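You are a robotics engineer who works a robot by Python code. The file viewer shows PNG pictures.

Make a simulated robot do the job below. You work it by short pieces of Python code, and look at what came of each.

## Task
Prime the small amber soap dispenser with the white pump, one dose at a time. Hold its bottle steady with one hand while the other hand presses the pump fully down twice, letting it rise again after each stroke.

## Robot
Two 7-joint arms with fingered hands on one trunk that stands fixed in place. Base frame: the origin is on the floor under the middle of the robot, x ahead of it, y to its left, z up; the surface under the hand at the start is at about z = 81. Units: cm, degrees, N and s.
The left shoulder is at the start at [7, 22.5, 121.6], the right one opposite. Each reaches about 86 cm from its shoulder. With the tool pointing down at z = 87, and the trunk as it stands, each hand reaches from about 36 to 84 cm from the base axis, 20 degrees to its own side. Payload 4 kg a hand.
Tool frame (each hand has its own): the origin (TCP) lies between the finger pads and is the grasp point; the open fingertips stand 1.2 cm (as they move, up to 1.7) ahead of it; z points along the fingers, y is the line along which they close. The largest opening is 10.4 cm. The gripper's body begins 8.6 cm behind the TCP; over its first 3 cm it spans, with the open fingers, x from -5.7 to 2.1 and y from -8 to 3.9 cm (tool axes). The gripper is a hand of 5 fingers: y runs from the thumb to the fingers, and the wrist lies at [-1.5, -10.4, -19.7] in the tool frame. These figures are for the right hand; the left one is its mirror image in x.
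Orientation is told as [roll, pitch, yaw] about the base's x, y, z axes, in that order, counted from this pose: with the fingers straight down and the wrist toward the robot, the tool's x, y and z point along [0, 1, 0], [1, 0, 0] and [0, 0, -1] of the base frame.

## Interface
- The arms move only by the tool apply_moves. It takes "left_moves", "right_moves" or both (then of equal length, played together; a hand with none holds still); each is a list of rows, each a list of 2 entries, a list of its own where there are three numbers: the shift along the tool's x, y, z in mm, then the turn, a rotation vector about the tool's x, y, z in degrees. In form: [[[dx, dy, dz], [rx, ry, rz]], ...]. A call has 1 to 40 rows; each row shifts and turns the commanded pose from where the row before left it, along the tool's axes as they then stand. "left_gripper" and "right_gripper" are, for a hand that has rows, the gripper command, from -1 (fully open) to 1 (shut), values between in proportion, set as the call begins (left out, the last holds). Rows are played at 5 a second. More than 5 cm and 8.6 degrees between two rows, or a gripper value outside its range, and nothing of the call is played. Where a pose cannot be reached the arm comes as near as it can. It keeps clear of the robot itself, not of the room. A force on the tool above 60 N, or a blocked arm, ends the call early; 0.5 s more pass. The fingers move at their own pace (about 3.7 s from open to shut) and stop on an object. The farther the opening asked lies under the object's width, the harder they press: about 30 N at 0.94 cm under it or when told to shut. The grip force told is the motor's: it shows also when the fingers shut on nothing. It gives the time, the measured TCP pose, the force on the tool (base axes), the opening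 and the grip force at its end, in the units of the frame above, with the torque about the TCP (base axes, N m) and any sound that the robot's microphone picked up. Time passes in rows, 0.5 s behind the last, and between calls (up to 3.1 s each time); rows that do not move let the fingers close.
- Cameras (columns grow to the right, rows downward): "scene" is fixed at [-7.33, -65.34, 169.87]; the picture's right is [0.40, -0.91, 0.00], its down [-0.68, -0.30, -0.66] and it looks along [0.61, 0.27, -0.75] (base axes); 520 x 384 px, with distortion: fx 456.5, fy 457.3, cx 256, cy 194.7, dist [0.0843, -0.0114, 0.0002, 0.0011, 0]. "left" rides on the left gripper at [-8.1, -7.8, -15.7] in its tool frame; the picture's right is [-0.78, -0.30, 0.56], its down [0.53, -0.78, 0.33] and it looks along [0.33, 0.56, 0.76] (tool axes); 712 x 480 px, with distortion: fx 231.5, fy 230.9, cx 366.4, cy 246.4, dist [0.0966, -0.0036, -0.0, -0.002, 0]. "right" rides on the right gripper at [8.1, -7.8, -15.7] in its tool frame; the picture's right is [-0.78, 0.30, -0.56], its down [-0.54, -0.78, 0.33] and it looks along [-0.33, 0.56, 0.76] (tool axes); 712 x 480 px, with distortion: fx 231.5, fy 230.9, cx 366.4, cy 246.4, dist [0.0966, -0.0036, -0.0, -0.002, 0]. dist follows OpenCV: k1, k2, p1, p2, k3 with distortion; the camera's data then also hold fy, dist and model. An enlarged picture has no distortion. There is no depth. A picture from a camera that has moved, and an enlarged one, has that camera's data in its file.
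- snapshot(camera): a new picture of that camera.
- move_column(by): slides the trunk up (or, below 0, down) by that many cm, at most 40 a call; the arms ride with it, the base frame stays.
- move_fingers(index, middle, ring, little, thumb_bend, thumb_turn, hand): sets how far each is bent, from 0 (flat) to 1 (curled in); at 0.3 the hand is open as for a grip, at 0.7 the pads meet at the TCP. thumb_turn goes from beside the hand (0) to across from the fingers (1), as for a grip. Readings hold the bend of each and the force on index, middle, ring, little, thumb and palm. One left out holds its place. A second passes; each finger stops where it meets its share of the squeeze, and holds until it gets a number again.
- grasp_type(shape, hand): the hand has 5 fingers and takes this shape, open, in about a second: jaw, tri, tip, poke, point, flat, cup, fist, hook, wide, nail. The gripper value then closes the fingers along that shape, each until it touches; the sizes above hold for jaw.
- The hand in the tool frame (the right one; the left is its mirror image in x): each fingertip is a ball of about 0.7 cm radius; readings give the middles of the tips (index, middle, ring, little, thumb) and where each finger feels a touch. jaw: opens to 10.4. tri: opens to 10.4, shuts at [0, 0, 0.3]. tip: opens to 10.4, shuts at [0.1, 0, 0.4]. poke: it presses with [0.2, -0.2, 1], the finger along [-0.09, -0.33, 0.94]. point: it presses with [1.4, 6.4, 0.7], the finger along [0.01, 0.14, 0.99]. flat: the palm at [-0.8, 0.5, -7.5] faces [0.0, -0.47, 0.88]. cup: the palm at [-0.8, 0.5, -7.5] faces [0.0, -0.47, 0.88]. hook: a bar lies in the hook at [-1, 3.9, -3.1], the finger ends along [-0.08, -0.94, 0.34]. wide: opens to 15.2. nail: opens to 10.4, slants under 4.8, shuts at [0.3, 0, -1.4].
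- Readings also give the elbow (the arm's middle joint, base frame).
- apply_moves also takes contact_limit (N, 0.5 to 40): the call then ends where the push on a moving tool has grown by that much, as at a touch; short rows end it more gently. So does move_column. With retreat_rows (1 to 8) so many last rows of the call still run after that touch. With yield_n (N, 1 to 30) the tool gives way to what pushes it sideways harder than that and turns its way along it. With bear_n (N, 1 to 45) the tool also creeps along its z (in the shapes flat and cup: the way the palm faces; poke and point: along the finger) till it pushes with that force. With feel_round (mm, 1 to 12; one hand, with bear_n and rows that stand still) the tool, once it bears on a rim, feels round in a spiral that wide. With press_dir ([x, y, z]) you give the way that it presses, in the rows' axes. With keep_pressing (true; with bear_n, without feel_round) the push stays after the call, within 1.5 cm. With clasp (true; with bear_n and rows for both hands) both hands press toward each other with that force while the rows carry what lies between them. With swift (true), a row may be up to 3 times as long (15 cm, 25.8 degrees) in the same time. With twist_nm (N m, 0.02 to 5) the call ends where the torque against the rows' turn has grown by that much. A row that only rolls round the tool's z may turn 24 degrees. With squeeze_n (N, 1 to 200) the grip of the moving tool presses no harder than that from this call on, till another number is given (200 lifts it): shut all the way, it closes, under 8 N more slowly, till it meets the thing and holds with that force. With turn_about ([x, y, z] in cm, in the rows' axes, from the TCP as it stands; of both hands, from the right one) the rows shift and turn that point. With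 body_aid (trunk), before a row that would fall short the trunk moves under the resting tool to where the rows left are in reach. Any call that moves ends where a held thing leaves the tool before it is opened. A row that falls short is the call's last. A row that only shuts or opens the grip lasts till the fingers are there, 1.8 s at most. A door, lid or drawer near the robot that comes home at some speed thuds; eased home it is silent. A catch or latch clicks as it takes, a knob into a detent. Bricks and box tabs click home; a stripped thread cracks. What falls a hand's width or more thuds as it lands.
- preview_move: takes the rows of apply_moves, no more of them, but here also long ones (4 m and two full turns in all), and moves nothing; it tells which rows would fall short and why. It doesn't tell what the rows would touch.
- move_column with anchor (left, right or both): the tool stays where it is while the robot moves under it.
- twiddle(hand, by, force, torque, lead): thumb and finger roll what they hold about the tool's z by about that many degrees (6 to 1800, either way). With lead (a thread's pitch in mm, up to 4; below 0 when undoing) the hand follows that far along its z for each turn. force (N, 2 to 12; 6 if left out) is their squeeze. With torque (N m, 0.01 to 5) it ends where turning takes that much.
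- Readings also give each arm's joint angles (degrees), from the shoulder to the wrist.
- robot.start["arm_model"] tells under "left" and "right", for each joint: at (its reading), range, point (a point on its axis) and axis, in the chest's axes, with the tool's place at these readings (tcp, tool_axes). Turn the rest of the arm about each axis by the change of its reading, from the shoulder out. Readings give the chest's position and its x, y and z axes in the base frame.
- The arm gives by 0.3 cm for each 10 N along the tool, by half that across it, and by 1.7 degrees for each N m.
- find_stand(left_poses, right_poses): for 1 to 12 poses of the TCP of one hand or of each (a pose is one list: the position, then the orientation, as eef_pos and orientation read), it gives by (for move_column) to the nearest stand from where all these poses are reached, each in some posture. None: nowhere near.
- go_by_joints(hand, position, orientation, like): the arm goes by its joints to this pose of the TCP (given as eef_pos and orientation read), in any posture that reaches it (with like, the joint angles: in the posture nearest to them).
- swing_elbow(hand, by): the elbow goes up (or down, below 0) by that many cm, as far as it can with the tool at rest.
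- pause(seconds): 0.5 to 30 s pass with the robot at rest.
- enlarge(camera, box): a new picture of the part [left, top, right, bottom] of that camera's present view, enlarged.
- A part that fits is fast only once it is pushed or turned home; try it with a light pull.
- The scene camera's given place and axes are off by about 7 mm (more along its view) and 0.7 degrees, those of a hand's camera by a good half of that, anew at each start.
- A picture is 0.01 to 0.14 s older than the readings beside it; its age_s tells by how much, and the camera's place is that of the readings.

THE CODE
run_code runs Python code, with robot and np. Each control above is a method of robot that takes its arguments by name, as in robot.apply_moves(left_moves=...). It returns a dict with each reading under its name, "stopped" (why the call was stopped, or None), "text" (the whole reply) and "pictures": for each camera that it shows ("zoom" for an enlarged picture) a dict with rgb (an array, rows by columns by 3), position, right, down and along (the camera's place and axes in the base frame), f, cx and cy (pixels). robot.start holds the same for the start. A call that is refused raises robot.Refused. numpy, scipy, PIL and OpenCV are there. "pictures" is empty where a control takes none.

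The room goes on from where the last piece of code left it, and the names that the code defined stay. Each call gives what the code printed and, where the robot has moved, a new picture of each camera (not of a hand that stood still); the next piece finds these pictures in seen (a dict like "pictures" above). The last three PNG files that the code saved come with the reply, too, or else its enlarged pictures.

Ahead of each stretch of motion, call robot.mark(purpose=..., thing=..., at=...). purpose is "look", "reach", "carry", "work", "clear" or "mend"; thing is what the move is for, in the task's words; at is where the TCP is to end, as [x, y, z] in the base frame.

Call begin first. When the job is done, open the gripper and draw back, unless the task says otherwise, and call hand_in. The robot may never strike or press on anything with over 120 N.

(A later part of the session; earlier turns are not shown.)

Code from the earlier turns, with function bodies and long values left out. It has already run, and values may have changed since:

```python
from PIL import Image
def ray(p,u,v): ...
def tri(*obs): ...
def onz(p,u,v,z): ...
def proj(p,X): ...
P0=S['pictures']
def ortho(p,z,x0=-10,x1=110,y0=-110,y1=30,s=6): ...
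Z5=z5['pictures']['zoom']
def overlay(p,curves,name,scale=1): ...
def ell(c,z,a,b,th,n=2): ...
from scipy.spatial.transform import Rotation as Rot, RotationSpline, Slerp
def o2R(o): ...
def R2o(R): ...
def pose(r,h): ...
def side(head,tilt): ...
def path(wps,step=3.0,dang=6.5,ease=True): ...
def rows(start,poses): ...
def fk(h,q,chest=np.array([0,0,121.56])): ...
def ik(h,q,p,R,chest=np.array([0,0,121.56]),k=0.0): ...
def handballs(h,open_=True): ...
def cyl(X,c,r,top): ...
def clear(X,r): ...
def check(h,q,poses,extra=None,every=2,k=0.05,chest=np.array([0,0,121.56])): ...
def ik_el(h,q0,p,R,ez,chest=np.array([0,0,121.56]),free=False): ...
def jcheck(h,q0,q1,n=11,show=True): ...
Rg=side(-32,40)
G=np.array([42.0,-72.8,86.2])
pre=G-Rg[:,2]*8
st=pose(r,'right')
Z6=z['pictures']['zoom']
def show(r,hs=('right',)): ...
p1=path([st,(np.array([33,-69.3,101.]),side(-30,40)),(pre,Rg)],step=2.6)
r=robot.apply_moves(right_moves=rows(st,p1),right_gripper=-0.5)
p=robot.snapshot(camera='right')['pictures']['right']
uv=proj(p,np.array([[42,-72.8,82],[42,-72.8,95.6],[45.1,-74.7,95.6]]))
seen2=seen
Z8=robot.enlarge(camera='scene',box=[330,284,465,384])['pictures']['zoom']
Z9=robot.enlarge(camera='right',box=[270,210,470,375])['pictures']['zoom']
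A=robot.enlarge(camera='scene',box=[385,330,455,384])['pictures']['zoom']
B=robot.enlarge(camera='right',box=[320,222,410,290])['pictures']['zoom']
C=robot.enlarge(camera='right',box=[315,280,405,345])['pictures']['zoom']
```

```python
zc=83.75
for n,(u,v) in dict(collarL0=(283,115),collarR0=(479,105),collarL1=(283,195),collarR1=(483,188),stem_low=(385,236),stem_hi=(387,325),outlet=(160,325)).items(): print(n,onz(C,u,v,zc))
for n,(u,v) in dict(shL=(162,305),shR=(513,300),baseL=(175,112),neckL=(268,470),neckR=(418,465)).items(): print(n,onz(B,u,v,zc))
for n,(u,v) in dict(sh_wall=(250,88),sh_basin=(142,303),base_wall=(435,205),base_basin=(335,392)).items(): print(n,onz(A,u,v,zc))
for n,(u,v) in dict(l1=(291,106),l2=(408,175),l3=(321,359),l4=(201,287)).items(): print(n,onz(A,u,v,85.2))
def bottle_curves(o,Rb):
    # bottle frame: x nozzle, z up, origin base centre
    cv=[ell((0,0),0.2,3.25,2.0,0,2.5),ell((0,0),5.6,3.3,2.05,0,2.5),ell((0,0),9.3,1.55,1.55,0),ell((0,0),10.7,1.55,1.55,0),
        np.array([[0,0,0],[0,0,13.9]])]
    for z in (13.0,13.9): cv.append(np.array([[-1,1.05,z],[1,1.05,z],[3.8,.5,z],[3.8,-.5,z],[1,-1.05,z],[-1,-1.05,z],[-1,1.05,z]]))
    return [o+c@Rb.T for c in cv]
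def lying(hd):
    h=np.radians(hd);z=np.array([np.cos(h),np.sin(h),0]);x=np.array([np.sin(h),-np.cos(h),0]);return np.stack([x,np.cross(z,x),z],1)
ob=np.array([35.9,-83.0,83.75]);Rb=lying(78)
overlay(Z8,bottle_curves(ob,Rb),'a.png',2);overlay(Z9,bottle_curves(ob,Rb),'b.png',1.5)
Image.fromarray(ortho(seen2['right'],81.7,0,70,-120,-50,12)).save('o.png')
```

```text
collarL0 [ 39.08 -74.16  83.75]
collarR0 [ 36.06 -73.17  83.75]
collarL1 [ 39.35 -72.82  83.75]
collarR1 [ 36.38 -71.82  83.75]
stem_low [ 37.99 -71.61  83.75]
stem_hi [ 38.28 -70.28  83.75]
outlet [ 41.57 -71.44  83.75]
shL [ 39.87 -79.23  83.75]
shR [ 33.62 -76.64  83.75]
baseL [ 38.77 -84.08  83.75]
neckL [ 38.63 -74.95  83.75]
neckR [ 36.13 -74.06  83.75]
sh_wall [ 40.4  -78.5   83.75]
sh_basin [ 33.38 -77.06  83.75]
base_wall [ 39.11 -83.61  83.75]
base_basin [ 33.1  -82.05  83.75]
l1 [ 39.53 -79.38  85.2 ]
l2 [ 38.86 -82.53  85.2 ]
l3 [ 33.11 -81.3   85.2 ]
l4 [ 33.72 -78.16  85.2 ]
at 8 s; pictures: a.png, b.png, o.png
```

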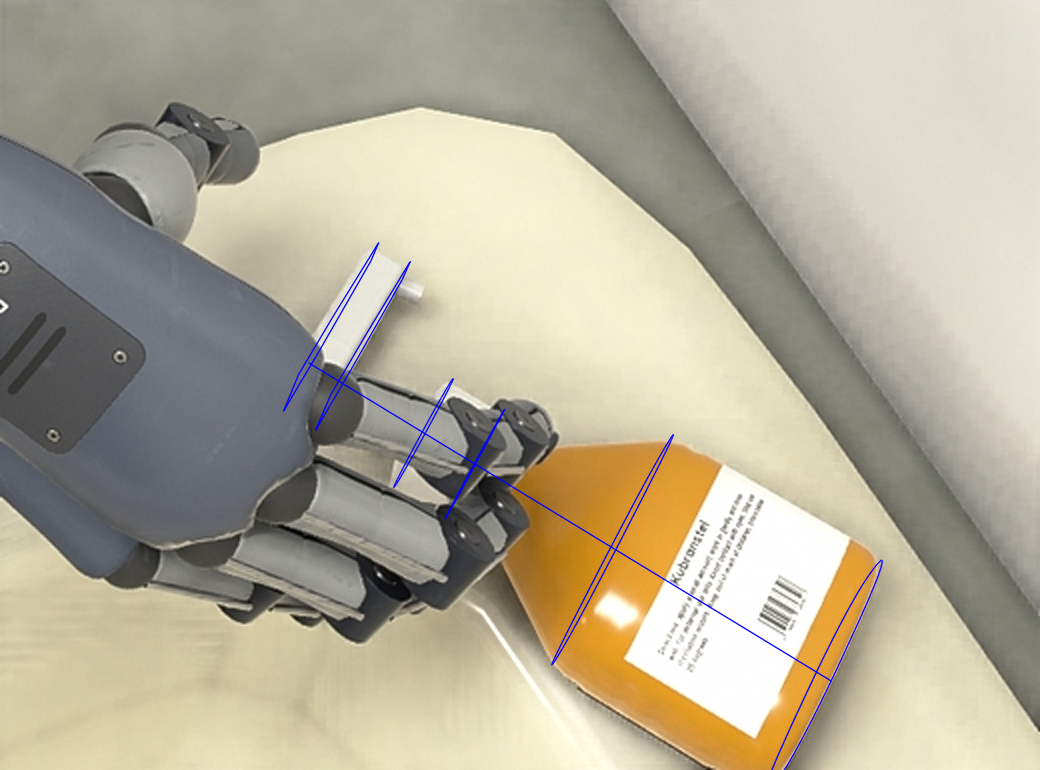

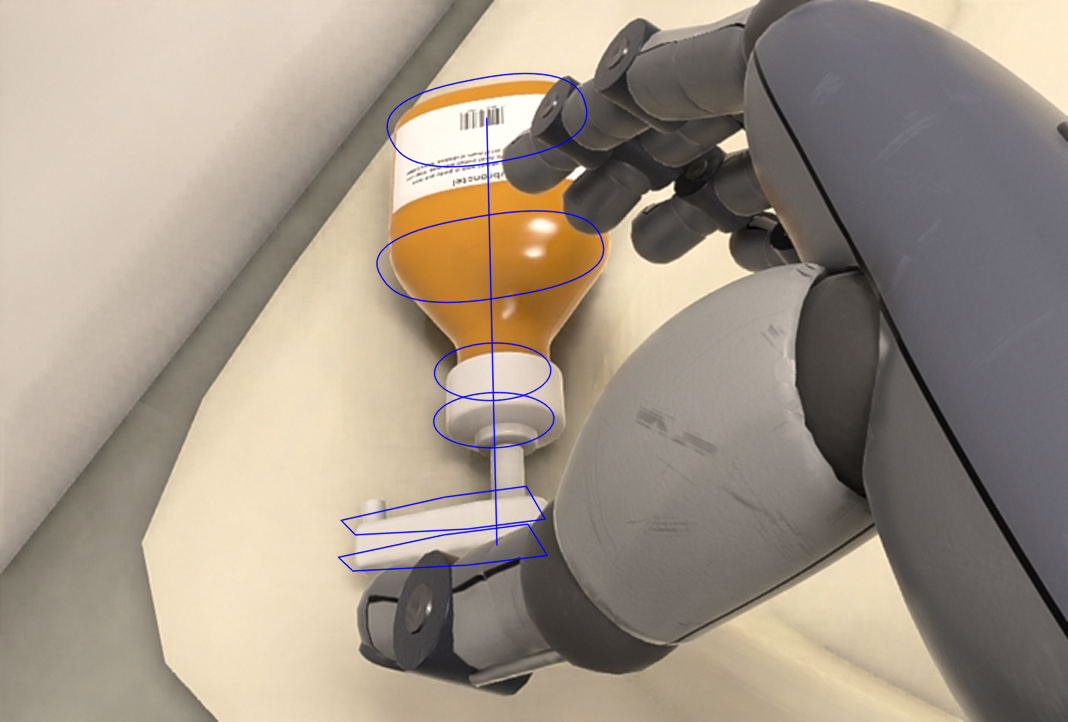

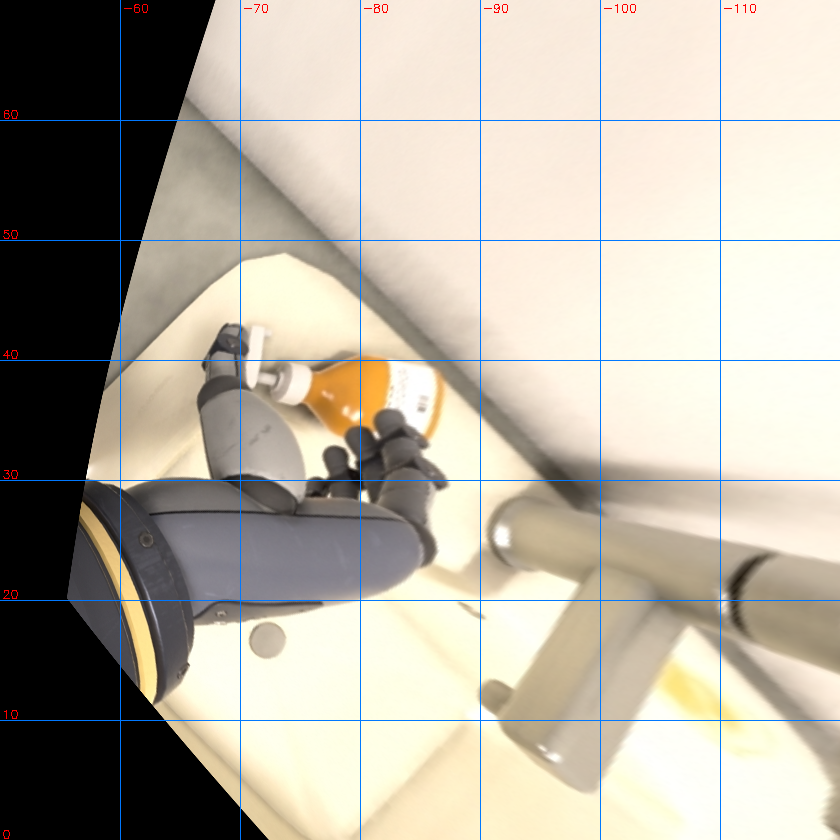

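```python
ob=np.array([35.8,-82.9,83.75]);Rb=lying(78)
TILT=30
# tool axes in the bottle frame (x nozzle, z up): y along nozzle
Rbt=side(90,TILT)
Rg=Rb@Rbt;G=ob+Rb@np.array([0,0,4.4])+[0,0,-0.1]
print(G,R2o(Rg),Rg)
pre=G-Rg[:,2]*6
st=pose(r,'right')
mid=Slerp([0,1],Rot.from_matrix([st[1],Rg]))(0.55).as_matrix()
p1=path([st,(np.array([36,-73,93.5]),mid),(pre,Rg)],step=2.6,dang=7)
q=check('right',r['right_joint angles'],p1+path([(pre,Rg),(G,Rg)]),k=0.01)
print(robot.preview_move(right_moves=rows(st,p1+path([(pre,Rg),(G,Rg)])))['text'])
for pt in ([-5.0,5.8,-1.7],[-3.5,6,0],[-3.5,7.2,-3],[-5.5,6.5,-4],[-5.8,7.4,1.1]):
    X=G+Rg@np.array(pt);print(pt,X,(127.7-(X[0]-X[1]))/2**.5)
# tap
Pr=seen2['right']
print('tap base',onz(Pr,403,186,81.7),onz(P0['right'],447,466,81.7))
for n,(u,v) in dict(spout_end=(503,140),lever_end=(469,85),top=(393,107)).items():
    o,d=ray(Pr,u,v);t=((25.2-93.7)-(o[0]+o[1]))/(d[0]+d[1]);print(n,o+t*d)
```

```text
[ 36.71 -78.6   83.65] [-30.   0. -12.] [[ 0.18  0.98 -0.1 ]
 [ 0.85 -0.21 -0.49]
 [-0.5   0.   -0.87]]
0 [ 36.6 -69.6  91.6] [-36.  54.  29. 108.   1. -75. 145.] e0.000 elb [ -3. -50. 106.] {'jug': 5.2, 'spray': 7.1, 'wall': 12.3, 'top': 6.6}
2 [ 36.3 -70.2  92.4] [-42.  56.  34. 108.   2. -71. 135.] e0.000 elb [ -3. -50. 107.] {'jug': 4.8, 'spray': 8.6, 'wall': 11.3, 'top': 8.2}
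4 [ 36.1 -70.9  93. ] [-47.  57.  39. 107.   5. -65. 123.] e0.000 elb [ -4. -51. 109.] {'jug': 4.4, 'spray': 10.4, 'wall': 10.1, 'top': 8.4}
6 [ 36.  -71.5  93.3] [-53.  59.  43. 106.   8. -59. 111.] e0.000 elb [ -5. -51. 111.] {'jug': 4.2, 'spray': 12.1, 'wall': 9.0, 'top': 8.3}
8 [ 36.  -72.2  93.5] [-58.  61.  47. 104.  12. -53.  97.] e0.000 elb [ -5. -52. 112.] {'jug': 4.1, 'spray': 13.3, 'wall': 7.9, 'top': 8.2}
10 [ 36.  -72.9  93.5] [-62.  63.  51. 102.  17. -48.  83.] e0.000 elb [ -5. -53. 114.] {'jug': 4.3, 'spray': 13.1, 'wall': 7.1, 'top': 8.1}
12 [ 36.1 -73.5  93.3] [-66.  65.  54.  99.  24. -43.  68.] e0.000 elb [ -4. -53. 115.] {'jug': 4.7, 'spray': 13.1, 'wall': 6.3, 'top': 8.1}
14 [ 36.3 -74.1  92.5] [-66.  67.  54.  95.  30. -40.  51.] e0.000 elb [ -3. -53. 116.] {'jug': 5.3, 'spray': 13.3, 'wall': 5.6, 'top': 7.7}
16 [ 36.6 -74.7  91.3] [-66.  70.  52.  91.  37. -37.  34.] e0.000 elb [ -1. -54. 116.] {'jug': 6.0, 'spray': 13.7, 'wall': 4.5, 'top': 7.0}
18 [ 37.1 -75.4  89.7] [-66.  74.  49.  87.  44. -35.  19.] e0.000 elb [  1. -55. 117.] {'jug': 6.8, 'spray': 14.4, 'wall': 3.6, 'top': 6.1}
20 [ 37.3 -75.7  88.8] [-66.  76.  46.  84.  47. -33.  12.] e0.000 elb [  2. -55. 118.] {'jug': 7.3, 'spray': 14.8, 'wall': 3.3, 'top': 5.3}
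22 [ 37.1 -76.6  87.1] [-64.  78.  41.  80.  47. -29.  13.] e0.000 elb [  3. -55. 118.] {'jug': 8.0, 'spray': 15.8, 'wall': 2.7, 'top': 3.6}
24 [ 36.8 -78.3  84.2] [-61.  83.  29.  73.  46. -20.  20.] e0.000 elb [  5. -55. 119.] {'jug': 9.2, 'spray': 17.4, 'wall': 1.8, 'top': 0.7}
25 [ 36.7 -78.6  83.6] [-60.  84.  25.  72.  46. -18.  23.] e0.000 elb [  6. -55. 119.] {'jug': 9.4, 'spray': 17.8, 'wall': 1.6, 'top': 0.1}
every row is in reach
right fingertips at the last pose, as now bent (base frame): [[41.4, -79.4, 83.1], [41.1, -80.8, 83.9], [40.9, -82.0, 85.1], [40.9, -82.5, 87.1], [32.2, -77.9, 83.4]]
[-5.0, 5.8, -1.7] [ 41.66 -83.21  87.62] 2.000670469346074
[-3.5, 6, 0] [ 41.95 -82.81  85.4 ] 2.077500036317705
[-3.5, 7.2, -3] [ 43.44 -81.59  88.  ] 1.8880539073057405
[-5.5, 6.5, -4] [ 42.5  -82.65  89.86] 1.8041003419437336
[-5.8, 7.4, 1.1] [ 42.79 -85.59  85.6 ] -0.4810340805601574
tap base [ 25.72 -93.38  81.7 ] [ 25.61 -94.49  81.7 ]
spout_end [ 15.49 -83.99  90.11]
lever_end [ 18.71 -87.21  96.11]
top [ 25.54 -94.04  94.29]
at 8 s; pictures: scene
```

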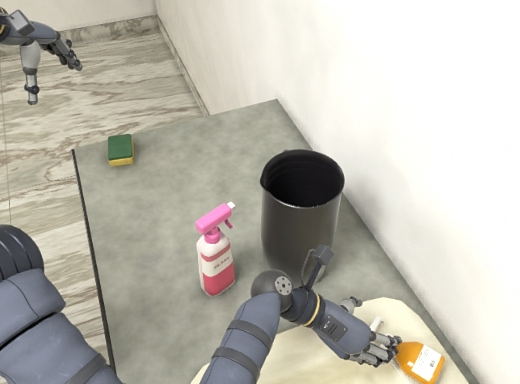

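```python
robot.mark(purpose='mend',thing='amber soap dispenser',at=G.tolist())
r=robot.apply_moves(right_moves=rows(st,p1),right_gripper=-0.7)
show(r)
p=robot.snapshot(camera='right')['pictures']['right']
print(proj(p,np.array([ob,ob+Rb[:,2]*14])))
Z10=robot.enlarge(camera='scene',box=[330,284,465,384])['pictures']['zoom']
Z11=robot.enlarge(camera='right',box=[180,170,480,400])['pictures']['zoom']
overlay(Z10,bottle_curves(ob,Rb),'a.png',2);overlay(Z11,bottle_curves(ob,Rb),'b.png',1.5)
```

```text
t 13.0 stopped None
right_eef_pos: [37.31, -75.87, 88.81]
right_orientation: [-30.3, -0.2, -12.2]
right_wrist_force: [0.3, 0.0, 0.3]
right_torque: [0.0, -0.02, 0.01]
right_width: 8.96
right_grasp_force: 0.1
right_shape: jaw
right_bend: [0.36, 0.36, 0.36, 0.36, 0.35, 0.98]
right_finger forces: [0.0, 0.0, 0.1, 0.0, 0.1, 0.0]
right_fingertips: [[0.57, 5.11, 0.39], [-1.1, 5.13, 0.34], [-2.72, 5.03, 0.01], [-4.28, 5.22, -1.56], [0.02, -5.2, 0.29]]
right_joint angles: [-46.4, 70.1, 37.4, 84.1, 45.2, -39.7, 1.7]
right_elbow: [0.88, -53.69, 113.4]
right joints allow a turn about the tool's z of: [180.0, -70.0]
chest position: [-0.03, -0.05, 121.55]
[[350.26 319.59]
 [265.23 239.05]]
at 13 s; pictures: scene, right, a.png, b.png
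```

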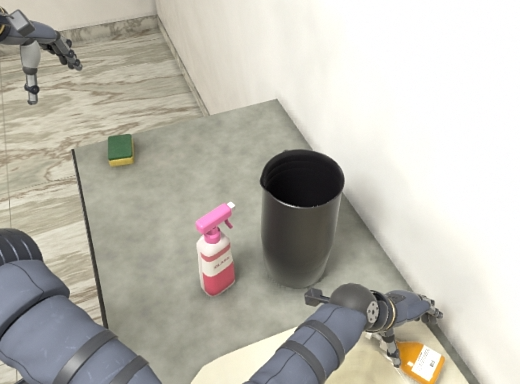

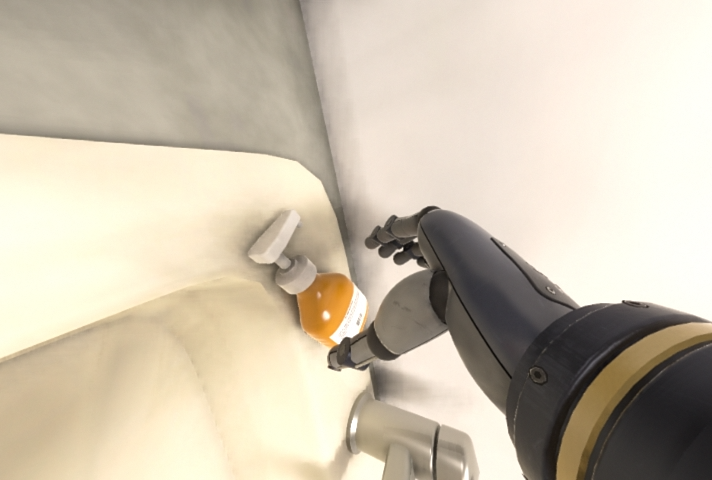

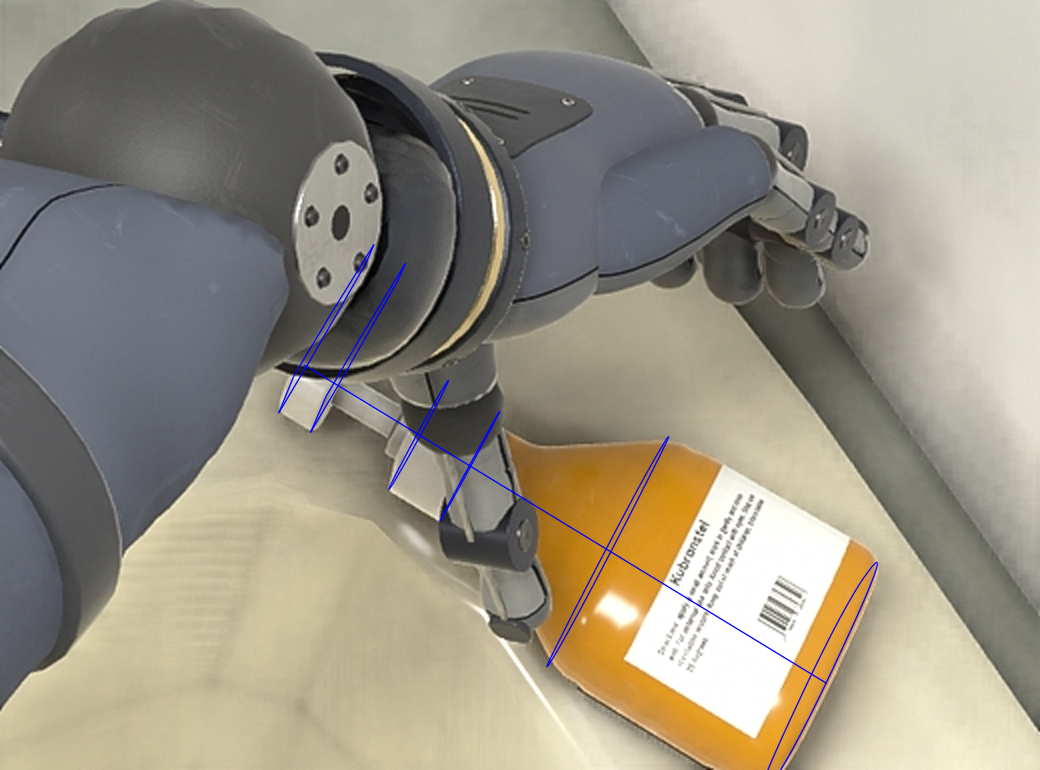

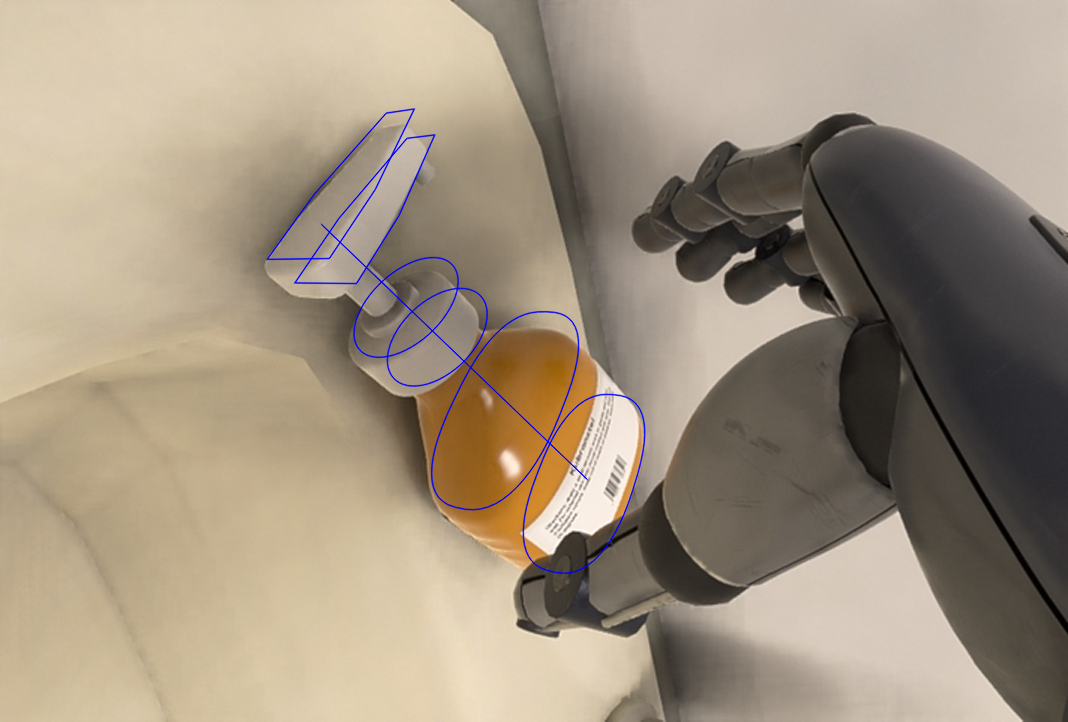

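```python
def circ(p,X,rad):
    d=X-p['position'];d/=np.linalg.norm(d);a=np.cross(d,[0.3,0.2,1]);a/=np.linalg.norm(a);b=np.cross(d,a)
    t=np.linspace(0,2*np.pi,40);return X+rad*(np.outer(np.cos(t),a)+np.outer(np.sin(t),b))
def tips(r,h):
    p,R=pose(r,h);return p+np.array(r[h+'_fingertips'])@R.T
T=tips(r,'right')
overlay(Z11,[circ(Z11,x,.7) for x in T],'b.png',1.5);overlay(Z10,[circ(Z10,x,.7) for x in T],'a.png',2)
print('barcode',tri((Z11,616/1.5,479/1.5),(B,309,102)),tri((Z11,616/1.5,479/1.5),(B,309,102),(A,346,238)))
print('outlet',tri((Z11,429/1.5,176/1.5),(C,160,323)),tri((Z11,429/1.5,176/1.5),(C,160,323),(Z8,209,148)))
print('wall',[onz(p,u,v,81) for u,v in [(301,0),(320,100),(340,205)]])
```

```text
barcode (array([ 35.8 , -80.77,  86.1 ]), array([0.13, 0.13])) (array([ 35.91, -81.1 ,  85.94]), array([0.2 , 0.16, 0.21]))
outlet (array([ 41.45, -71.51,  83.88]), array([0.13, 0.13])) (array([ 41.49, -71.51,  83.92]), array([0.16, 0.12, 0.11]))
wall [array([ 63.4 , -65.02,  81.  ]), array([ 57.34, -70.65,  81.  ]), array([ 48.94, -78.66,  81.  ])]
at 13 s; pictures: b.png, a.png
```

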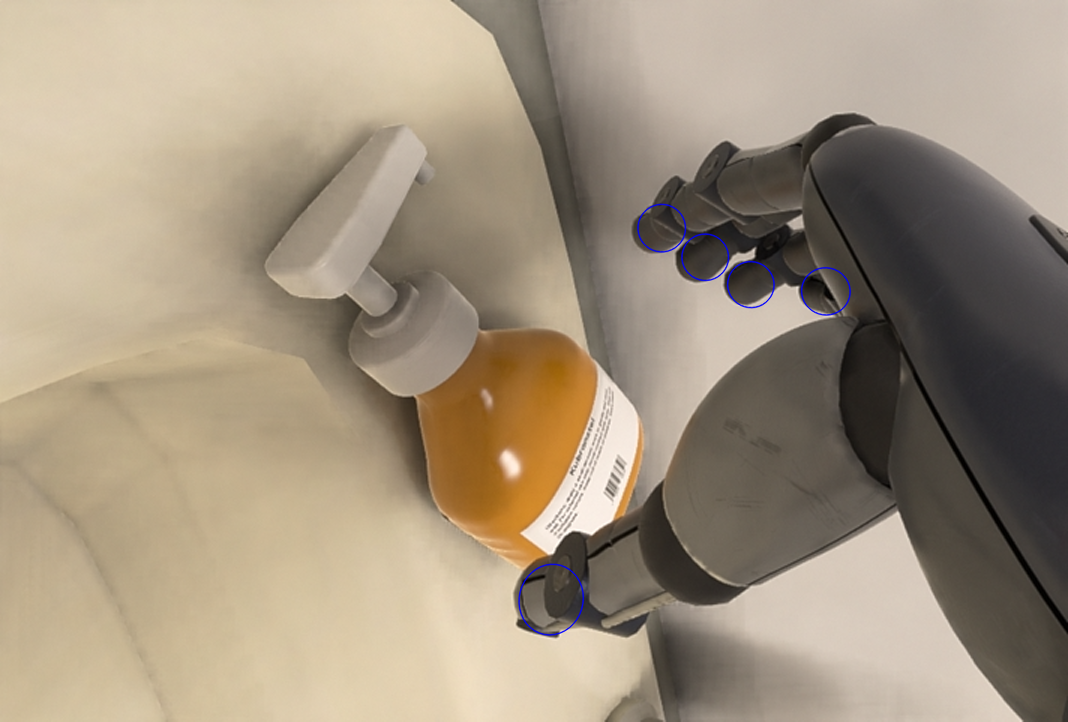

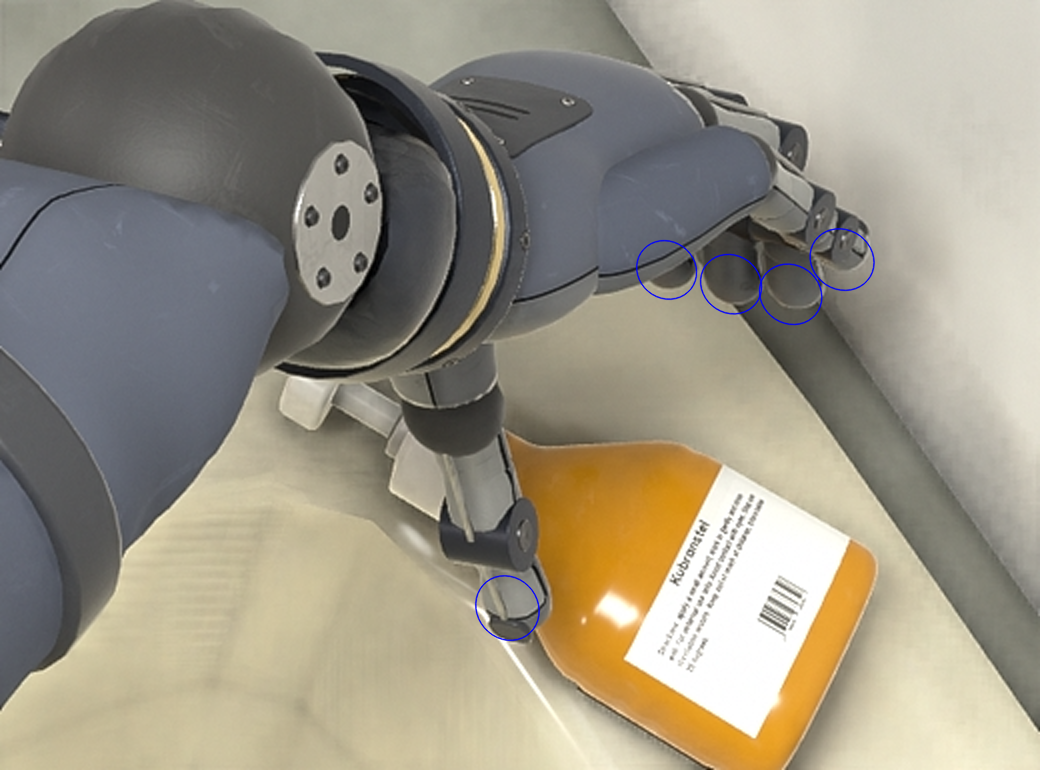

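```python
ob=np.array([35.6,-82.85,83.8])
G=ob+Rb@np.array([0,0,4.4])+[0,0,-0.2]
robot.mark(purpose='mend',thing='amber soap dispenser',at=G.tolist())
st=pose(r,'right')
r=robot.apply_moves(right_moves=rows(st,path([st,(G,Rg)],step=1.5)),contact_limit=5)
show(r)
Z10=robot.enlarge(camera='scene',box=[360,304,465,384])['pictures']['zoom']
Z11=robot.enlarge(camera='right',box=[180,170,480,400])['pictures']['zoom']
```

```text
t 15.8 stopped None
right_eef_pos: [36.62, -78.4, 83.72]
right_orientation: [-29.8, 0.2, -11.8]
right_wrist_force: [-0.8, 0.5, -0.1]
right_torque: [-0.03, -0.02, -0.03]
right_width: 8.96
right_grasp_force: 0.1
right_shape: jaw
right_bend: [0.36, 0.36, 0.36, 0.36, 0.35, 0.98]
right_finger forces: [0.0, 0.0, 0.0, 0.0, 0.1, 0.0]
right_fingertips: [[0.57, 5.11, 0.39], [-1.1, 5.13, 0.34], [-2.72, 5.03, 0.01], [-4.28, 5.22, -1.56], [0.02, -5.2, 0.29]]
right_joint angles: [-38.9, 73.4, 20.6, 72.4, 49.8, -27.8, 1.0]
right_elbow: [3.1, -54.42, 113.73]
right joints allow a turn about the tool's z of: [150.0, 0.0]
chest position: [-0.01, -0.05, 121.51]
at 16 s; pictures: scene, right, 056_zoom.png, 057_zoom.png
```

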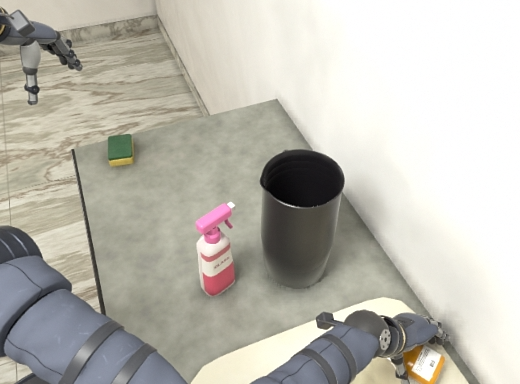

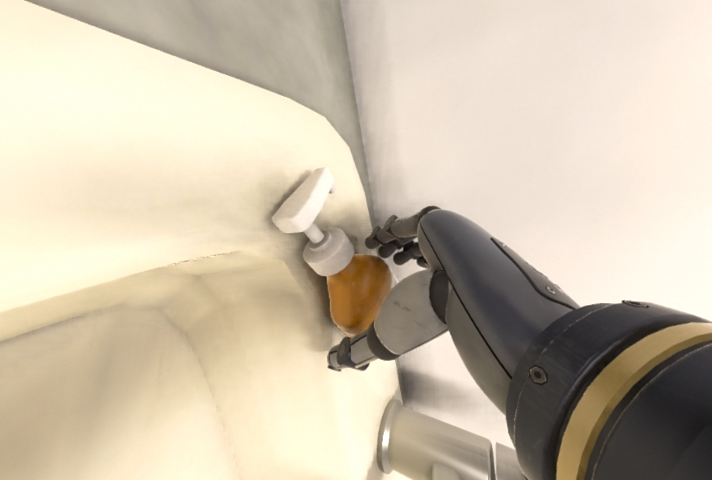

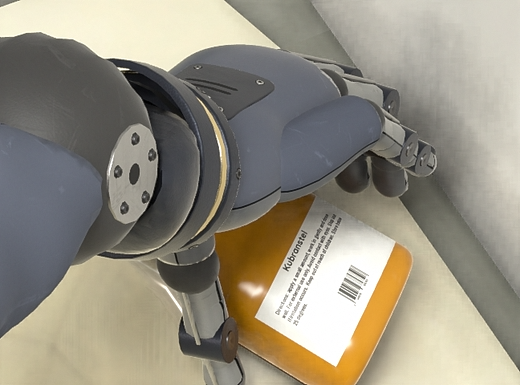

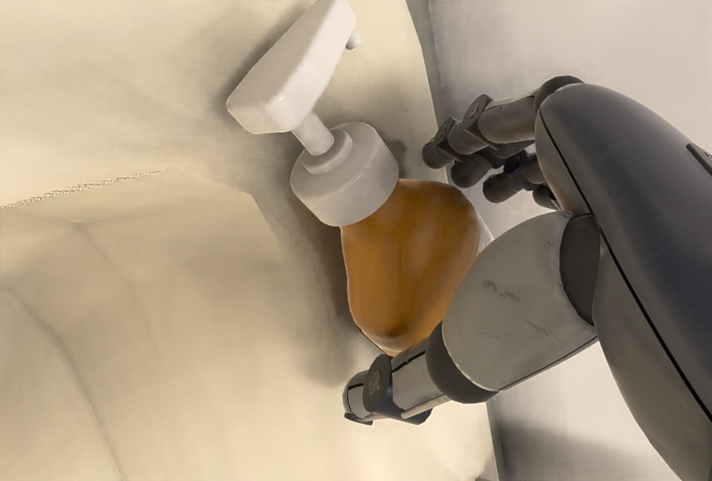

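```python
ZR=[[0,0,0],[0,0,0]]
r=robot.apply_moves(right_moves=[ZR]*3,right_gripper=0.08,squeeze_n=15)
show(r)
Z12=robot.enlarge(camera='scene',box=[360,304,465,384])['pictures']['zoom']
Z13=robot.enlarge(camera='right',box=[180,150,480,380])['pictures']['zoom']
```

```text
t 17.4 stopped None
left_mean force: [-0.2, 0.08, -0.09]
right_eef_pos: [36.62, -78.4, 83.68]
right_orientation: [-29.9, 0.2, -11.8]
right_wrist_force: [0.6, 0.2, -0.5]
right_mean force: [0.13, -0.15, -0.06]
right_torque: [-0.08, 0.06, -0.02]
right_width: 5.59
right_grasp_force: 14.7
right_shape: jaw
right_bend: [0.5, 0.49, 0.5, 0.55, 0.48, 0.99]
right_finger forces: [7.2, 5.3, 2.2, 0.1, 14.3, 0.0]
right_fingertips: [[0.63, 3.27, 0.48], [-1.07, 3.51, 0.4], [-2.77, 3.3, 0.1], [-4.32, 3.01, -1.18], [0.05, -3.85, 0.27]]
right_touch: [[0.48, 3.03, 0.18], [-1.08, 3.02, 0.43], [-2.74, 2.91, 0.31], -, [0.02, -3.29, 0.34]]
right_joint angles: [-38.9, 73.4, 20.6, 72.4, 49.7, -27.8, 1.0]
right_elbow: [3.1, -54.42, 113.73]
right joints allow a turn about the tool's z of: [150.0, 0.0]
chest position: [-0.0, -0.07, 121.51]
at 17 s; pictures: scene, right, 060_zoom.png, 061_zoom.png
```

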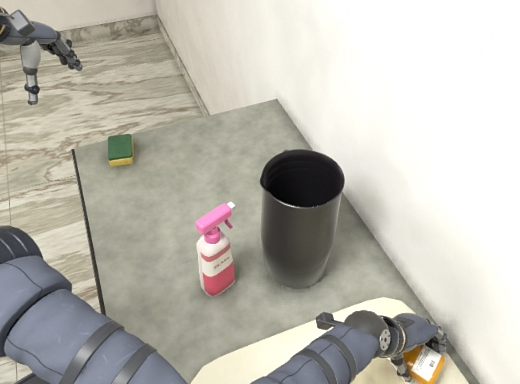

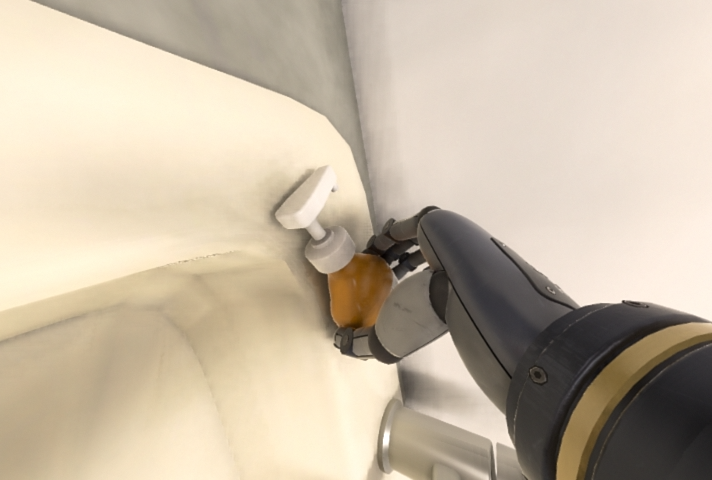

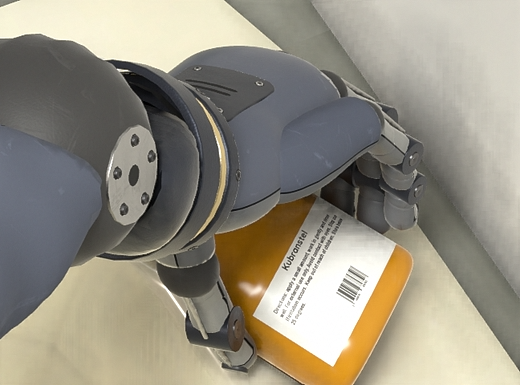

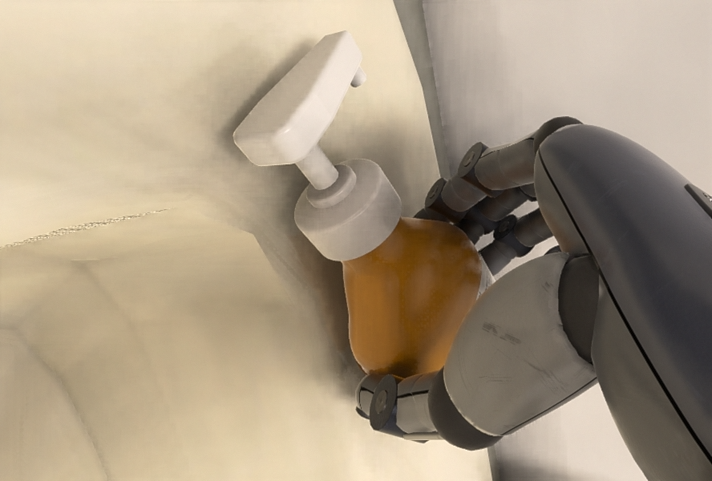

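```python
print('spray head back',tri((Z6,113,208),(Z5,183,363)),'nozzle',tri((Z6,184,172),(Z5,307,265)))
print('spray base',[onz(seen['scene'],u,v,81) for u,v in [(201,287),(212,296),(234,283)]])
W=np.array([48,-6,85.4]);Rw=side(55,30)
st=pose(r,'right');stL=pose(r,'left')
def sl(A_,B_,t): return Slerp([0,1],Rot.from_matrix([A_,B_]))(t).as_matrix()
Ru=side(8,30)
wp=[st,(st[0]+[-0.8,0.8,6],sl(st[1],Ru,0.05)),(np.array([35,-75,103.]),sl(st[1],Ru,0.55)),(np.array([40,-66,118.]),Ru),(np.array([50,-43,120.5]),side(24,30)),(np.array([54,-17,112.]),side(44,30)),(np.array([51,-8,99.]),side(53,30)),(W+[0,0,3],Rw)]
p2=path(wp,step=3.8,dang=7.5);print(len(p2))
bot=(np.array([Rbt.T@np.array([0,0,z]) for z in (-1.5,2,7)]),np.array([4.2,3.5,4]))
q=check('right',r['right_joint angles'],p2,bot,k=0.02)
print(robot.preview_move(right_moves=rows(st,p2))['text'])
fd=np.array([0.09,-0.33,0.94]);fd/=np.linalg.norm(fd);ft=np.array([-0.2,-0.2,1.0])
def pokeR(head):
    Ra=o2R([0,0,head]);a=Ra@fd;ax=np.cross(a,[0,0,-1.]);return Rot.from_rotvec(ax/np.linalg.norm(ax)*np.arccos(-a[2])).as_matrix()@Ra
top=W+[0,0,9.5]
BR,rR=handballs('right');BL,rL=handballs('left')
for hd in (-40,-55,-70):
    RL=pokeR(hd);pL=top-[0,0,1.5]-RL@ft
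    XL=(pL+BL@RL.T)[5:];XR=W+BR@Rw.T
    D=np.linalg.norm(XL[:,None]-XR[None],axis=2)-rL[5:,None]-rR[None]
    pl=path([stL,(pL+[0,0,7],RL),(pL,RL)])
    print(hd,R2o(RL),D.min(),robot.preview_move(left_moves=rows(stL,pl))['text'].split('\n')[0])
    check('left',r['left_joint angles'],pl,every=100,k=0.02)
```

```text
spray head back (array([ 35.28, -35.15, 104.4 ]), array([0.38, 0.38])) nozzle (array([ 42.2 , -38.43, 103.36]), array([0.08, 0.08]))
spray base [array([ 35.05, -33.42,  81.  ]), array([ 34.07, -36.65,  81.  ]), array([ 38.86, -39.63,  81.  ])]
39
0 [ 36.4 -78.2  84.9] [-42.  72.  26.  74.  50. -30.  -0.] e0.000 elb [  2. -54. 114.] {'jug': 9.5, 'spray': 17.6, 'wall': 2.0, 'top': -1.3}
2 [ 35.7 -77.4  90.7] [-48.  67.  46.  82.  55. -40.  -5.] e0.000 elb [ -1. -53. 113.] {'jug': 9.7, 'spray': 17.4, 'wall': 3.1, 'top': 4.3}
4 [ 35.4 -76.8  94.8] [-45.  62.  55.  84.  60. -47.  -3.] e0.000 elb [ -2. -52. 111.] {'jug': 10.3, 'spray': 18.1, 'wall': 3.8, 'top': 8.1}
6 [ 35.1 -76.2  98. ] [-40.  58.  61.  86.  62. -53.   3.] e0.000 elb [ -3. -51. 109.] {'jug': 11.3, 'spray': 19.9, 'wall': 4.5, 'top': 11.1}
8 [ 35.  -75.5 101.2] [-35.  55.  66.  88.  63. -57.  12.] e0.000 elb [ -3. -50. 107.] {'jug': 11.7, 'spray': 22.3, 'wall': 5.4, 'top': 14.0}
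10 [ 35.2 -74.2 105.4] [-31.  52.  70.  93.  62. -63.  25.] e0.000 elb [ -2. -50. 105.] {'jug': 11.7, 'spray': 25.2, 'wall': 6.4, 'top': 17.3}
12 [ 36.4 -72.  110.9] [-25.  52.  72.  99.  58. -69.  42.] e0.000 elb [ -0. -50. 104.] {'jug': 12.0, 'spray': 24.2, 'wall': 7.2, 'top': 16.4}
14 [ 38.4 -68.9 115.9] [-18.  52.  71. 106.  53. -74.  62.] e0.000 elb [  2. -50. 104.] {'jug': 9.6, 'spray': 22.4, 'wall': 8.3, 'top': 15.6}
16 [ 40.8 -64.5 118.4] [-12.  51.  65. 115.  47. -78.  78.] e0.000 elb [  4. -49. 103.] {'jug': 6.5, 'spray': 20.3, 'wall': 9.9, 'top': 14.6}
18 [ 44.1 -57.9 119.5] [ -8.  54.  57. 121.  47. -81.  85.] e0.000 elb [  6. -50. 103.] {'jug': 3.4, 'spray': 17.0, 'wall': 12.0, 'top': 15.4}
20 [ 47.3 -51.1 120.2] [ -3.  57.  46. 126.  45. -82.  95.] e0.000 elb [  8. -51. 105.] {'jug': 4.0, 'spray': 13.9, 'wall': 14.4, 'top': 16.9}
22 [ 49.8 -44.  120.5] [  4.  63.  32. 131.  43. -82. 106.] e0.000 elb [ 10. -52. 108.] {'jug': 4.3, 'spray': 12.1, 'wall': 17.6, 'top': 19.6}
24 [ 51.4 -36.6 119.8] [ 15.  69.  12. 135.  42. -81. 117.] e0.000 elb [ 12. -53. 111.] {'jug': 5.3, 'spray': 11.3, 'wall': 21.5, 'top': 22.8}
26 [ 52.7 -29.4 117.9] [ 32.  63. -10. 138.  35. -84. 121.] e0.000 elb [ 17. -52. 110.] {'jug': 6.3, 'spray': 10.0, 'wall': 25.5, 'top': 21.7}
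28 [ 53.7 -22.5 115.1] [ 37.  52. -23. 138.  25. -87. 120.] e0.000 elb [ 21. -48. 106.] {'jug': 10.5, 'spray': 4.7, 'wall': 29.6, 'top': 18.1}
30 [ 54.  -16.1 111.3] [ 36.  43. -31. 137.  16. -85. 119.] e0.000 elb [ 23. -44. 103.] {'jug': 11.9, 'spray': 1.0, 'wall': 33.6, 'top': 14.5}
32 [ 52.8 -11.2 105.7] [ 28.  38. -38. 136.   5. -79. 119.] e0.000 elb [ 21. -42.  99.] {'jug': 14.4, 'spray': 1.3, 'wall': 37.7, 'top': 10.8}
34 [51.  -8.  99.1] [ 19.  36. -43. 133.  -6. -69. 119.] e0.000 elb [ 17. -41.  96.] {'jug': 17.9, 'spray': 4.4, 'wall': 41.0, 'top': 8.0}
36 [49.1 -6.3 92. ] [  9.  33. -45. 127. -17. -58. 122.] e0.000 elb [ 13. -39.  94.] {'jug': 21.5, 'spray': 7.5, 'wall': 43.5, 'top': 4.3}
38 [48.  -6.  88.4] [  3.  32. -44. 123. -23. -51. 123.] e0.000 elb [ 10. -39.  93.] {'jug': 23.4, 'spray': 9.0, 'wall': 44.5, 'top': 0.7}
every row is in reach
right fingertips at the last pose, as now bent (base frame): [[51.1, -7.4, 88.9], [50.8, -8.2, 87.4], [50.0, -9.0, 86.1], [48.7, -10.4, 85.4], [45.1, -3.6, 88.5]]
-40 [ -5.47 -19.26 -39.07] 3.27992044422715 every row is in reach
0 [ 44.4  -2.5 119.4] [129.  17. -96. 112. -91.  83. -87.] e0.000 elb [ 32.  30. 141.] {'jug': 38.4, 'spray': 31.0, 'wall': 51.0, 'top': 36.1}
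11 [48.1 -5.7 94.4] [  87.   29. -110.  118. -163.   46.  -92.] e0.000 elb [ 37.  37. 119.] {'jug': 31.2, 'spray': 23.6, 'wall': 45.8, 'top': 9.2}
-55 [ -5.47 -19.26 -54.07] 5.746205688378674 every row is in reach
0 [ 44.3  -2.4 119.7] [129.  18. -95. 111. -91.  83. -88.] e0.000 elb [ 32.  31. 142.] {'jug': 38.6, 'spray': 31.2, 'wall': 51.1, 'top': 36.5}
13 [48.2 -5.7 94.4] [  83.   33. -105.  113. -147.   28. -120.] e0.000 elb [ 35.  39. 118.] {'jug': 30.2, 'spray': 22.4, 'wall': 45.3, 'top': 9.2}
-70 [ -5.47 -19.26 -69.07] 7.721133078018811 every row is in reach
0 [ 44.3  -2.4 120. ] [129.  18. -95. 111. -90.  83. -88.] e0.000 elb [ 32.  31. 142.] {'jug': 38.7, 'spray': 31.4, 'wall': 51.1, 'top': 36.7}
15 [48.2 -5.8 94.4] [  89.   32. -110.  105.  -99.   14. -172.] e0.000 elb [ 36.  38. 120.] {'jug': 29.5, 'spray': 21.3, 'wall': 44.9, 'top': 9.2}
at 17 s; pictures: scene
```

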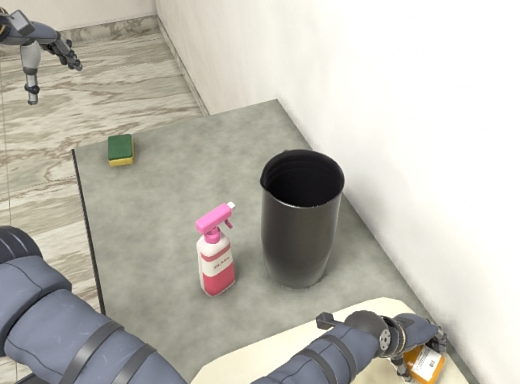

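```python
def worst(p,R,sz):
    s=np.array([7,-22.5,sz]);w=p+R@np.array([-1.5,-10.4,-19.7]);d=np.linalg.norm(w-s);u=(w-s)/d
    a=(33.05**2-31.05**2+d*d)/(2*d);rad=np.sqrt(max(33.05**2-a*a,0))
    dn=np.array([0,0,-1.]);dn-=u*(dn@u);dn/=np.linalg.norm(dn);ou=np.cross(dn,u)
    out=[]
    for sw in (15,30,45,60,75,90):
        e=s+a*u+rad*(dn*np.cos(np.radians(sw))+ou*np.sin(np.radians(sw)))
        c=clear(np.linspace(e,w,10),np.full(10,5.5));out.append(min(c['spray'],c['jug']))
    return round(d,1),np.round(out,1)
UP=16
s2=(st[0]+[0,0,UP],st[1])
wp=[s2,(np.array([35,-74,109.]),sl(st[1],Ru,0.55)),(np.array([38,-63,118.]),Ru),(np.array([44,-42,119.5]),side(24,30)),(np.array([48,-16,112.]),side(44,30)),(np.array([48,-7.5,100.]),side(53,30)),(W+[0,0,3],Rw)]
p2=path(wp,step=3.8,dang=7.5);print(len(p2))
q=check('right',r['right_joint angles'],p2,bot,k=0.02,chest=np.array([0,0,121.5+UP]))
for p,R in p2[12::2]+p2[-1:]: print(p,worst(p,R,121.5+UP))
```

```text
37
0 [ 36.4 -78.4 100. ] [-40.  72.  23.  73.  51. -28.   0.] e0.000 elb [  2. -54. 129.] {'jug': 9.6, 'spray': 18.4, 'wall': 1.9, 'top': 13.8}
2 [ 35.7 -78.  101.8] [-43.  67.  35.  75.  58. -31.  -2.] e0.000 elb [  0. -53. 128.] {'jug': 10.5, 'spray': 19.9, 'wall': 2.6, 'top': 15.3}
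4 [ 35.3 -77.1 104.1] [-43.  61.  44.  78.  63. -35.   1.] e0.000 elb [ -2. -52. 126.] {'jug': 11.7, 'spray': 21.9, 'wall': 3.7, 'top': 17.3}
6 [ 35.  -75.7 106.4] [-41.  55.  51.  82.  64. -39.   8.] e0.000 elb [ -4. -50. 123.] {'jug': 11.3, 'spray': 24.0, 'wall': 5.1, 'top': 19.4}
8 [ 35.  -74.1 108.9] [-38.  49.  56.  87.  63. -43.  17.] e0.000 elb [ -5. -49. 121.] {'jug': 11.3, 'spray': 25.5, 'wall': 6.6, 'top': 21.6}
10 [ 35.4 -71.9 111.8] [-35.  44.  60.  95.  60. -47.  31.] e0.000 elb [ -5. -46. 118.] {'jug': 11.9, 'spray': 24.8, 'wall': 8.0, 'top': 24.3}
12 [ 36.3 -68.7 115.1] [-30.  38.  62. 104.  53. -52.  47.] e0.000 elb [ -5. -44. 115.] {'jug': 10.9, 'spray': 22.1, 'wall': 9.8, 'top': 27.3}
14 [ 37.5 -64.6 117.5] [-23.  30.  61. 114.  44. -57.  63.] e0.000 elb [ -3. -41. 112.] {'jug': 7.7, 'spray': 19.7, 'wall': 12.1, 'top': 23.6}
16 [ 39.4 -58.4 118.6] [-20.  25.  58. 124.  40. -61.  69.] e0.000 elb [ -2. -38. 110.] {'jug': 3.9, 'spray': 16.1, 'wall': 15.1, 'top': 21.7}
18 [ 41.6 -51.3 119.2] [-17.  22.  51. 132.  36. -65.  72.] e0.000 elb [ -1. -36. 109.] {'jug': 3.0, 'spray': 11.8, 'wall': 18.4, 'top': 20.5}
20 [ 43.6 -44.  119.5] [-14.  19.  42. 139.  30. -68.  75.] e0.000 elb [  1. -35. 107.] {'jug': 3.3, 'spray': 9.3, 'wall': 21.9, 'top': 19.4}
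22 [ 45.1 -36.6 119.1] [-12.  16.  30. 143.  22. -70.  76.] e0.000 elb [  2. -32. 106.] {'jug': 4.8, 'spray': 8.5, 'wall': 25.9, 'top': 18.3}
24 [ 46.4 -29.4 117.6] [-11.  10.  17. 144.  13. -69.  75.] e0.018 elb [  3. -29. 105.] {'jug': 6.2, 'spray': 8.2, 'wall': 30.0, 'top': 17.3}
26 [ 47.5 -22.4 115.2] [-11.   4.   5. 142.   4. -65.  73.] e0.000 elb [  2. -25. 105.] {'jug': 10.8, 'spray': 8.4, 'wall': 34.1, 'top': 16.9}
28 [ 48.  -15.7 111.8] [-14.  -0.  -4. 137.  -1. -57.  71.] e0.000 elb [  1. -22. 105.] {'jug': 16.7, 'spray': 9.2, 'wall': 38.1, 'top': 17.0}
30 [ 48.  -10.5 106.4] [-17.  -3. -10. 128.  -4. -45.  69.] e0.000 elb [ -1. -21. 105.] {'jug': 21.2, 'spray': 10.9, 'wall': 41.6, 'top': 17.5}
32 [48.  -7.4 99.6] [-18.  -1. -12. 116.  -3. -32.  68.] e0.000 elb [ -1. -21. 106.] {'jug': 23.8, 'spray': 11.8, 'wall': 43.6, 'top': 11.9}
34 [48.  -6.2 92.2] [-17.  -1. -13. 101.  -2. -19.  67.] e0.000 elb [ -1. -21. 105.] {'jug': 24.9, 'spray': 12.1, 'wall': 44.4, 'top': 4.5}
36 [48.  -6.  88.4] [-15.  -1. -13.  93.   0. -12.  66.] e0.000 elb [  0. -21. 105.] {'jug': 25.1, 'spray': 12.1, 'wall': 44.5, 'top': 0.7}
[ 36.3  -68.66 115.11] (np.float64(42.6), array([21.1, 24. , 24. , 24. , 24. , 24. ]))
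[ 37.54 -64.62 117.55] (np.float64(38.1), array([20.2, 22.7, 22.7, 22.7, 22.7, 22.7]))
[ 39.38 -58.42 118.63] (np.float64(33.8), array([18.9, 21.4, 21.4, 21.4, 21.4, 21.4]))
[ 41.6  -51.25 119.2 ] (np.float64(29.8), array([17.5, 19.9, 20.5, 20.5, 20.5, 20.5]))
[ 43.56 -43.99 119.48] (np.float64(26.5), array([16.6, 18.4, 19.5, 19.7, 19.7, 19.7]))
[ 45.08 -36.64 119.11] (np.float64(24.1), array([16. , 17.2, 18.2, 18.5, 18.5, 18.5]))
[ 46.44 -29.4  117.59] (np.float64(23.4), array([15.5, 15.8, 16.4, 17. , 17.1, 17.1]))
[ 47.52 -22.36 115.18] (np.float64(24.5), array([14.7, 14.5, 14.5, 14.9, 15.5, 15.8]))
[ 48.   -15.68 111.79] (np.float64(27.2), array([14. , 13.3, 12.6, 12.4, 12.9, 13.7]))
[ 48.   -10.5  106.38] (np.float64(31.6), array([13.1, 12. , 10.7,  9.6,  9.5, 10.3]))
[48.   -7.4  99.58] (np.float64(37.4), array([12. , 10.9,  9.2,  7.3,  6.3,  6.4]))
[48.   -6.18 92.16] (np.float64(43.7), array([12.3, 11.2,  9.2,  6.7,  4.4,  3.4]))
[48.  -6.  88.4] (np.float64(46.9), array([12.3, 11.3,  9.4,  7. ,  4.4,  2.7]))
[48.  -6.  88.4] (np.float64(46.9), array([12.3, 11.3,  9.4,  7. ,  4.4,  2.7]))
at 17 s; pictures: none, as the robot has not moved
```

```python
robot.mark(purpose='carry',thing='amber soap dispenser',at=W.tolist())
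r=robot.move_column(by=UP)
show(r)
st=pose(r,'right')
wp=[st,(np.array([35,-74,109.5]),sl(st[1],Ru,0.55)),(np.array([39,-63,119.]),Ru),(np.array([46.5,-42,120.]),side(24,30)),(np.array([50,-16,112.]),side(44,30)),(np.array([48.5,-7.5,100.]),side(53,30)),(W+[0,0,3.5],Rw)]
p2=path(wp,step=3.8,dang=7.5);print(len(p2))
print(robot.preview_move(right_moves=rows(st,p2))['text'])
Z14=robot.enlarge(camera='right',box=[180,150,480,380])['pictures']['zoom']
```

```text
t 19.9 stopped None
right_eef_pos: [36.69, -78.6, 99.5]
right_orientation: [-29.8, 0.3, -11.8]
right_wrist_force: [-0.1, 0.1, -1.7]
right_torque: [0.02, -0.01, 0.01]
right_width: 5.55
right_grasp_force: 15.3
right_shape: jaw
right_bend: [0.5, 0.49, 0.5, 0.55, 0.47, 1.0]
right_finger forces: [6.8, 4.9, 1.9, 0.0, 14.0, 0.1]
right_fingertips: [[0.63, 3.27, 0.48], [-1.07, 3.51, 0.4], [-2.76, 3.29, 0.0], [-4.32, 3.01, -1.18], [0.06, -3.86, 0.31]]
right_touch: [[0.52, 2.85, 0.24], [-1.2, 3.03, 0.41], [-2.65, 2.9, 0.24], -, [-0.09, -3.4, 0.27]]
right_joint angles: [-39.0, 73.7, 20.2, 72.3, 49.8, -27.5, 1.4]
right_elbow: [2.9, -54.31, 129.57]
chest position: [0.1, -0.07, 137.56]
37
every row is in reach
right fingertips at the last pose, as now bent (base frame): [[50.9, -7.2, 89.4], [50.6, -8.0, 87.9], [49.8, -8.9, 86.7], [48.5, -10.2, 85.9], [44.8, -3.4, 88.9]]
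at 20 s; pictures: scene, right, left, 070_zoom.png
```

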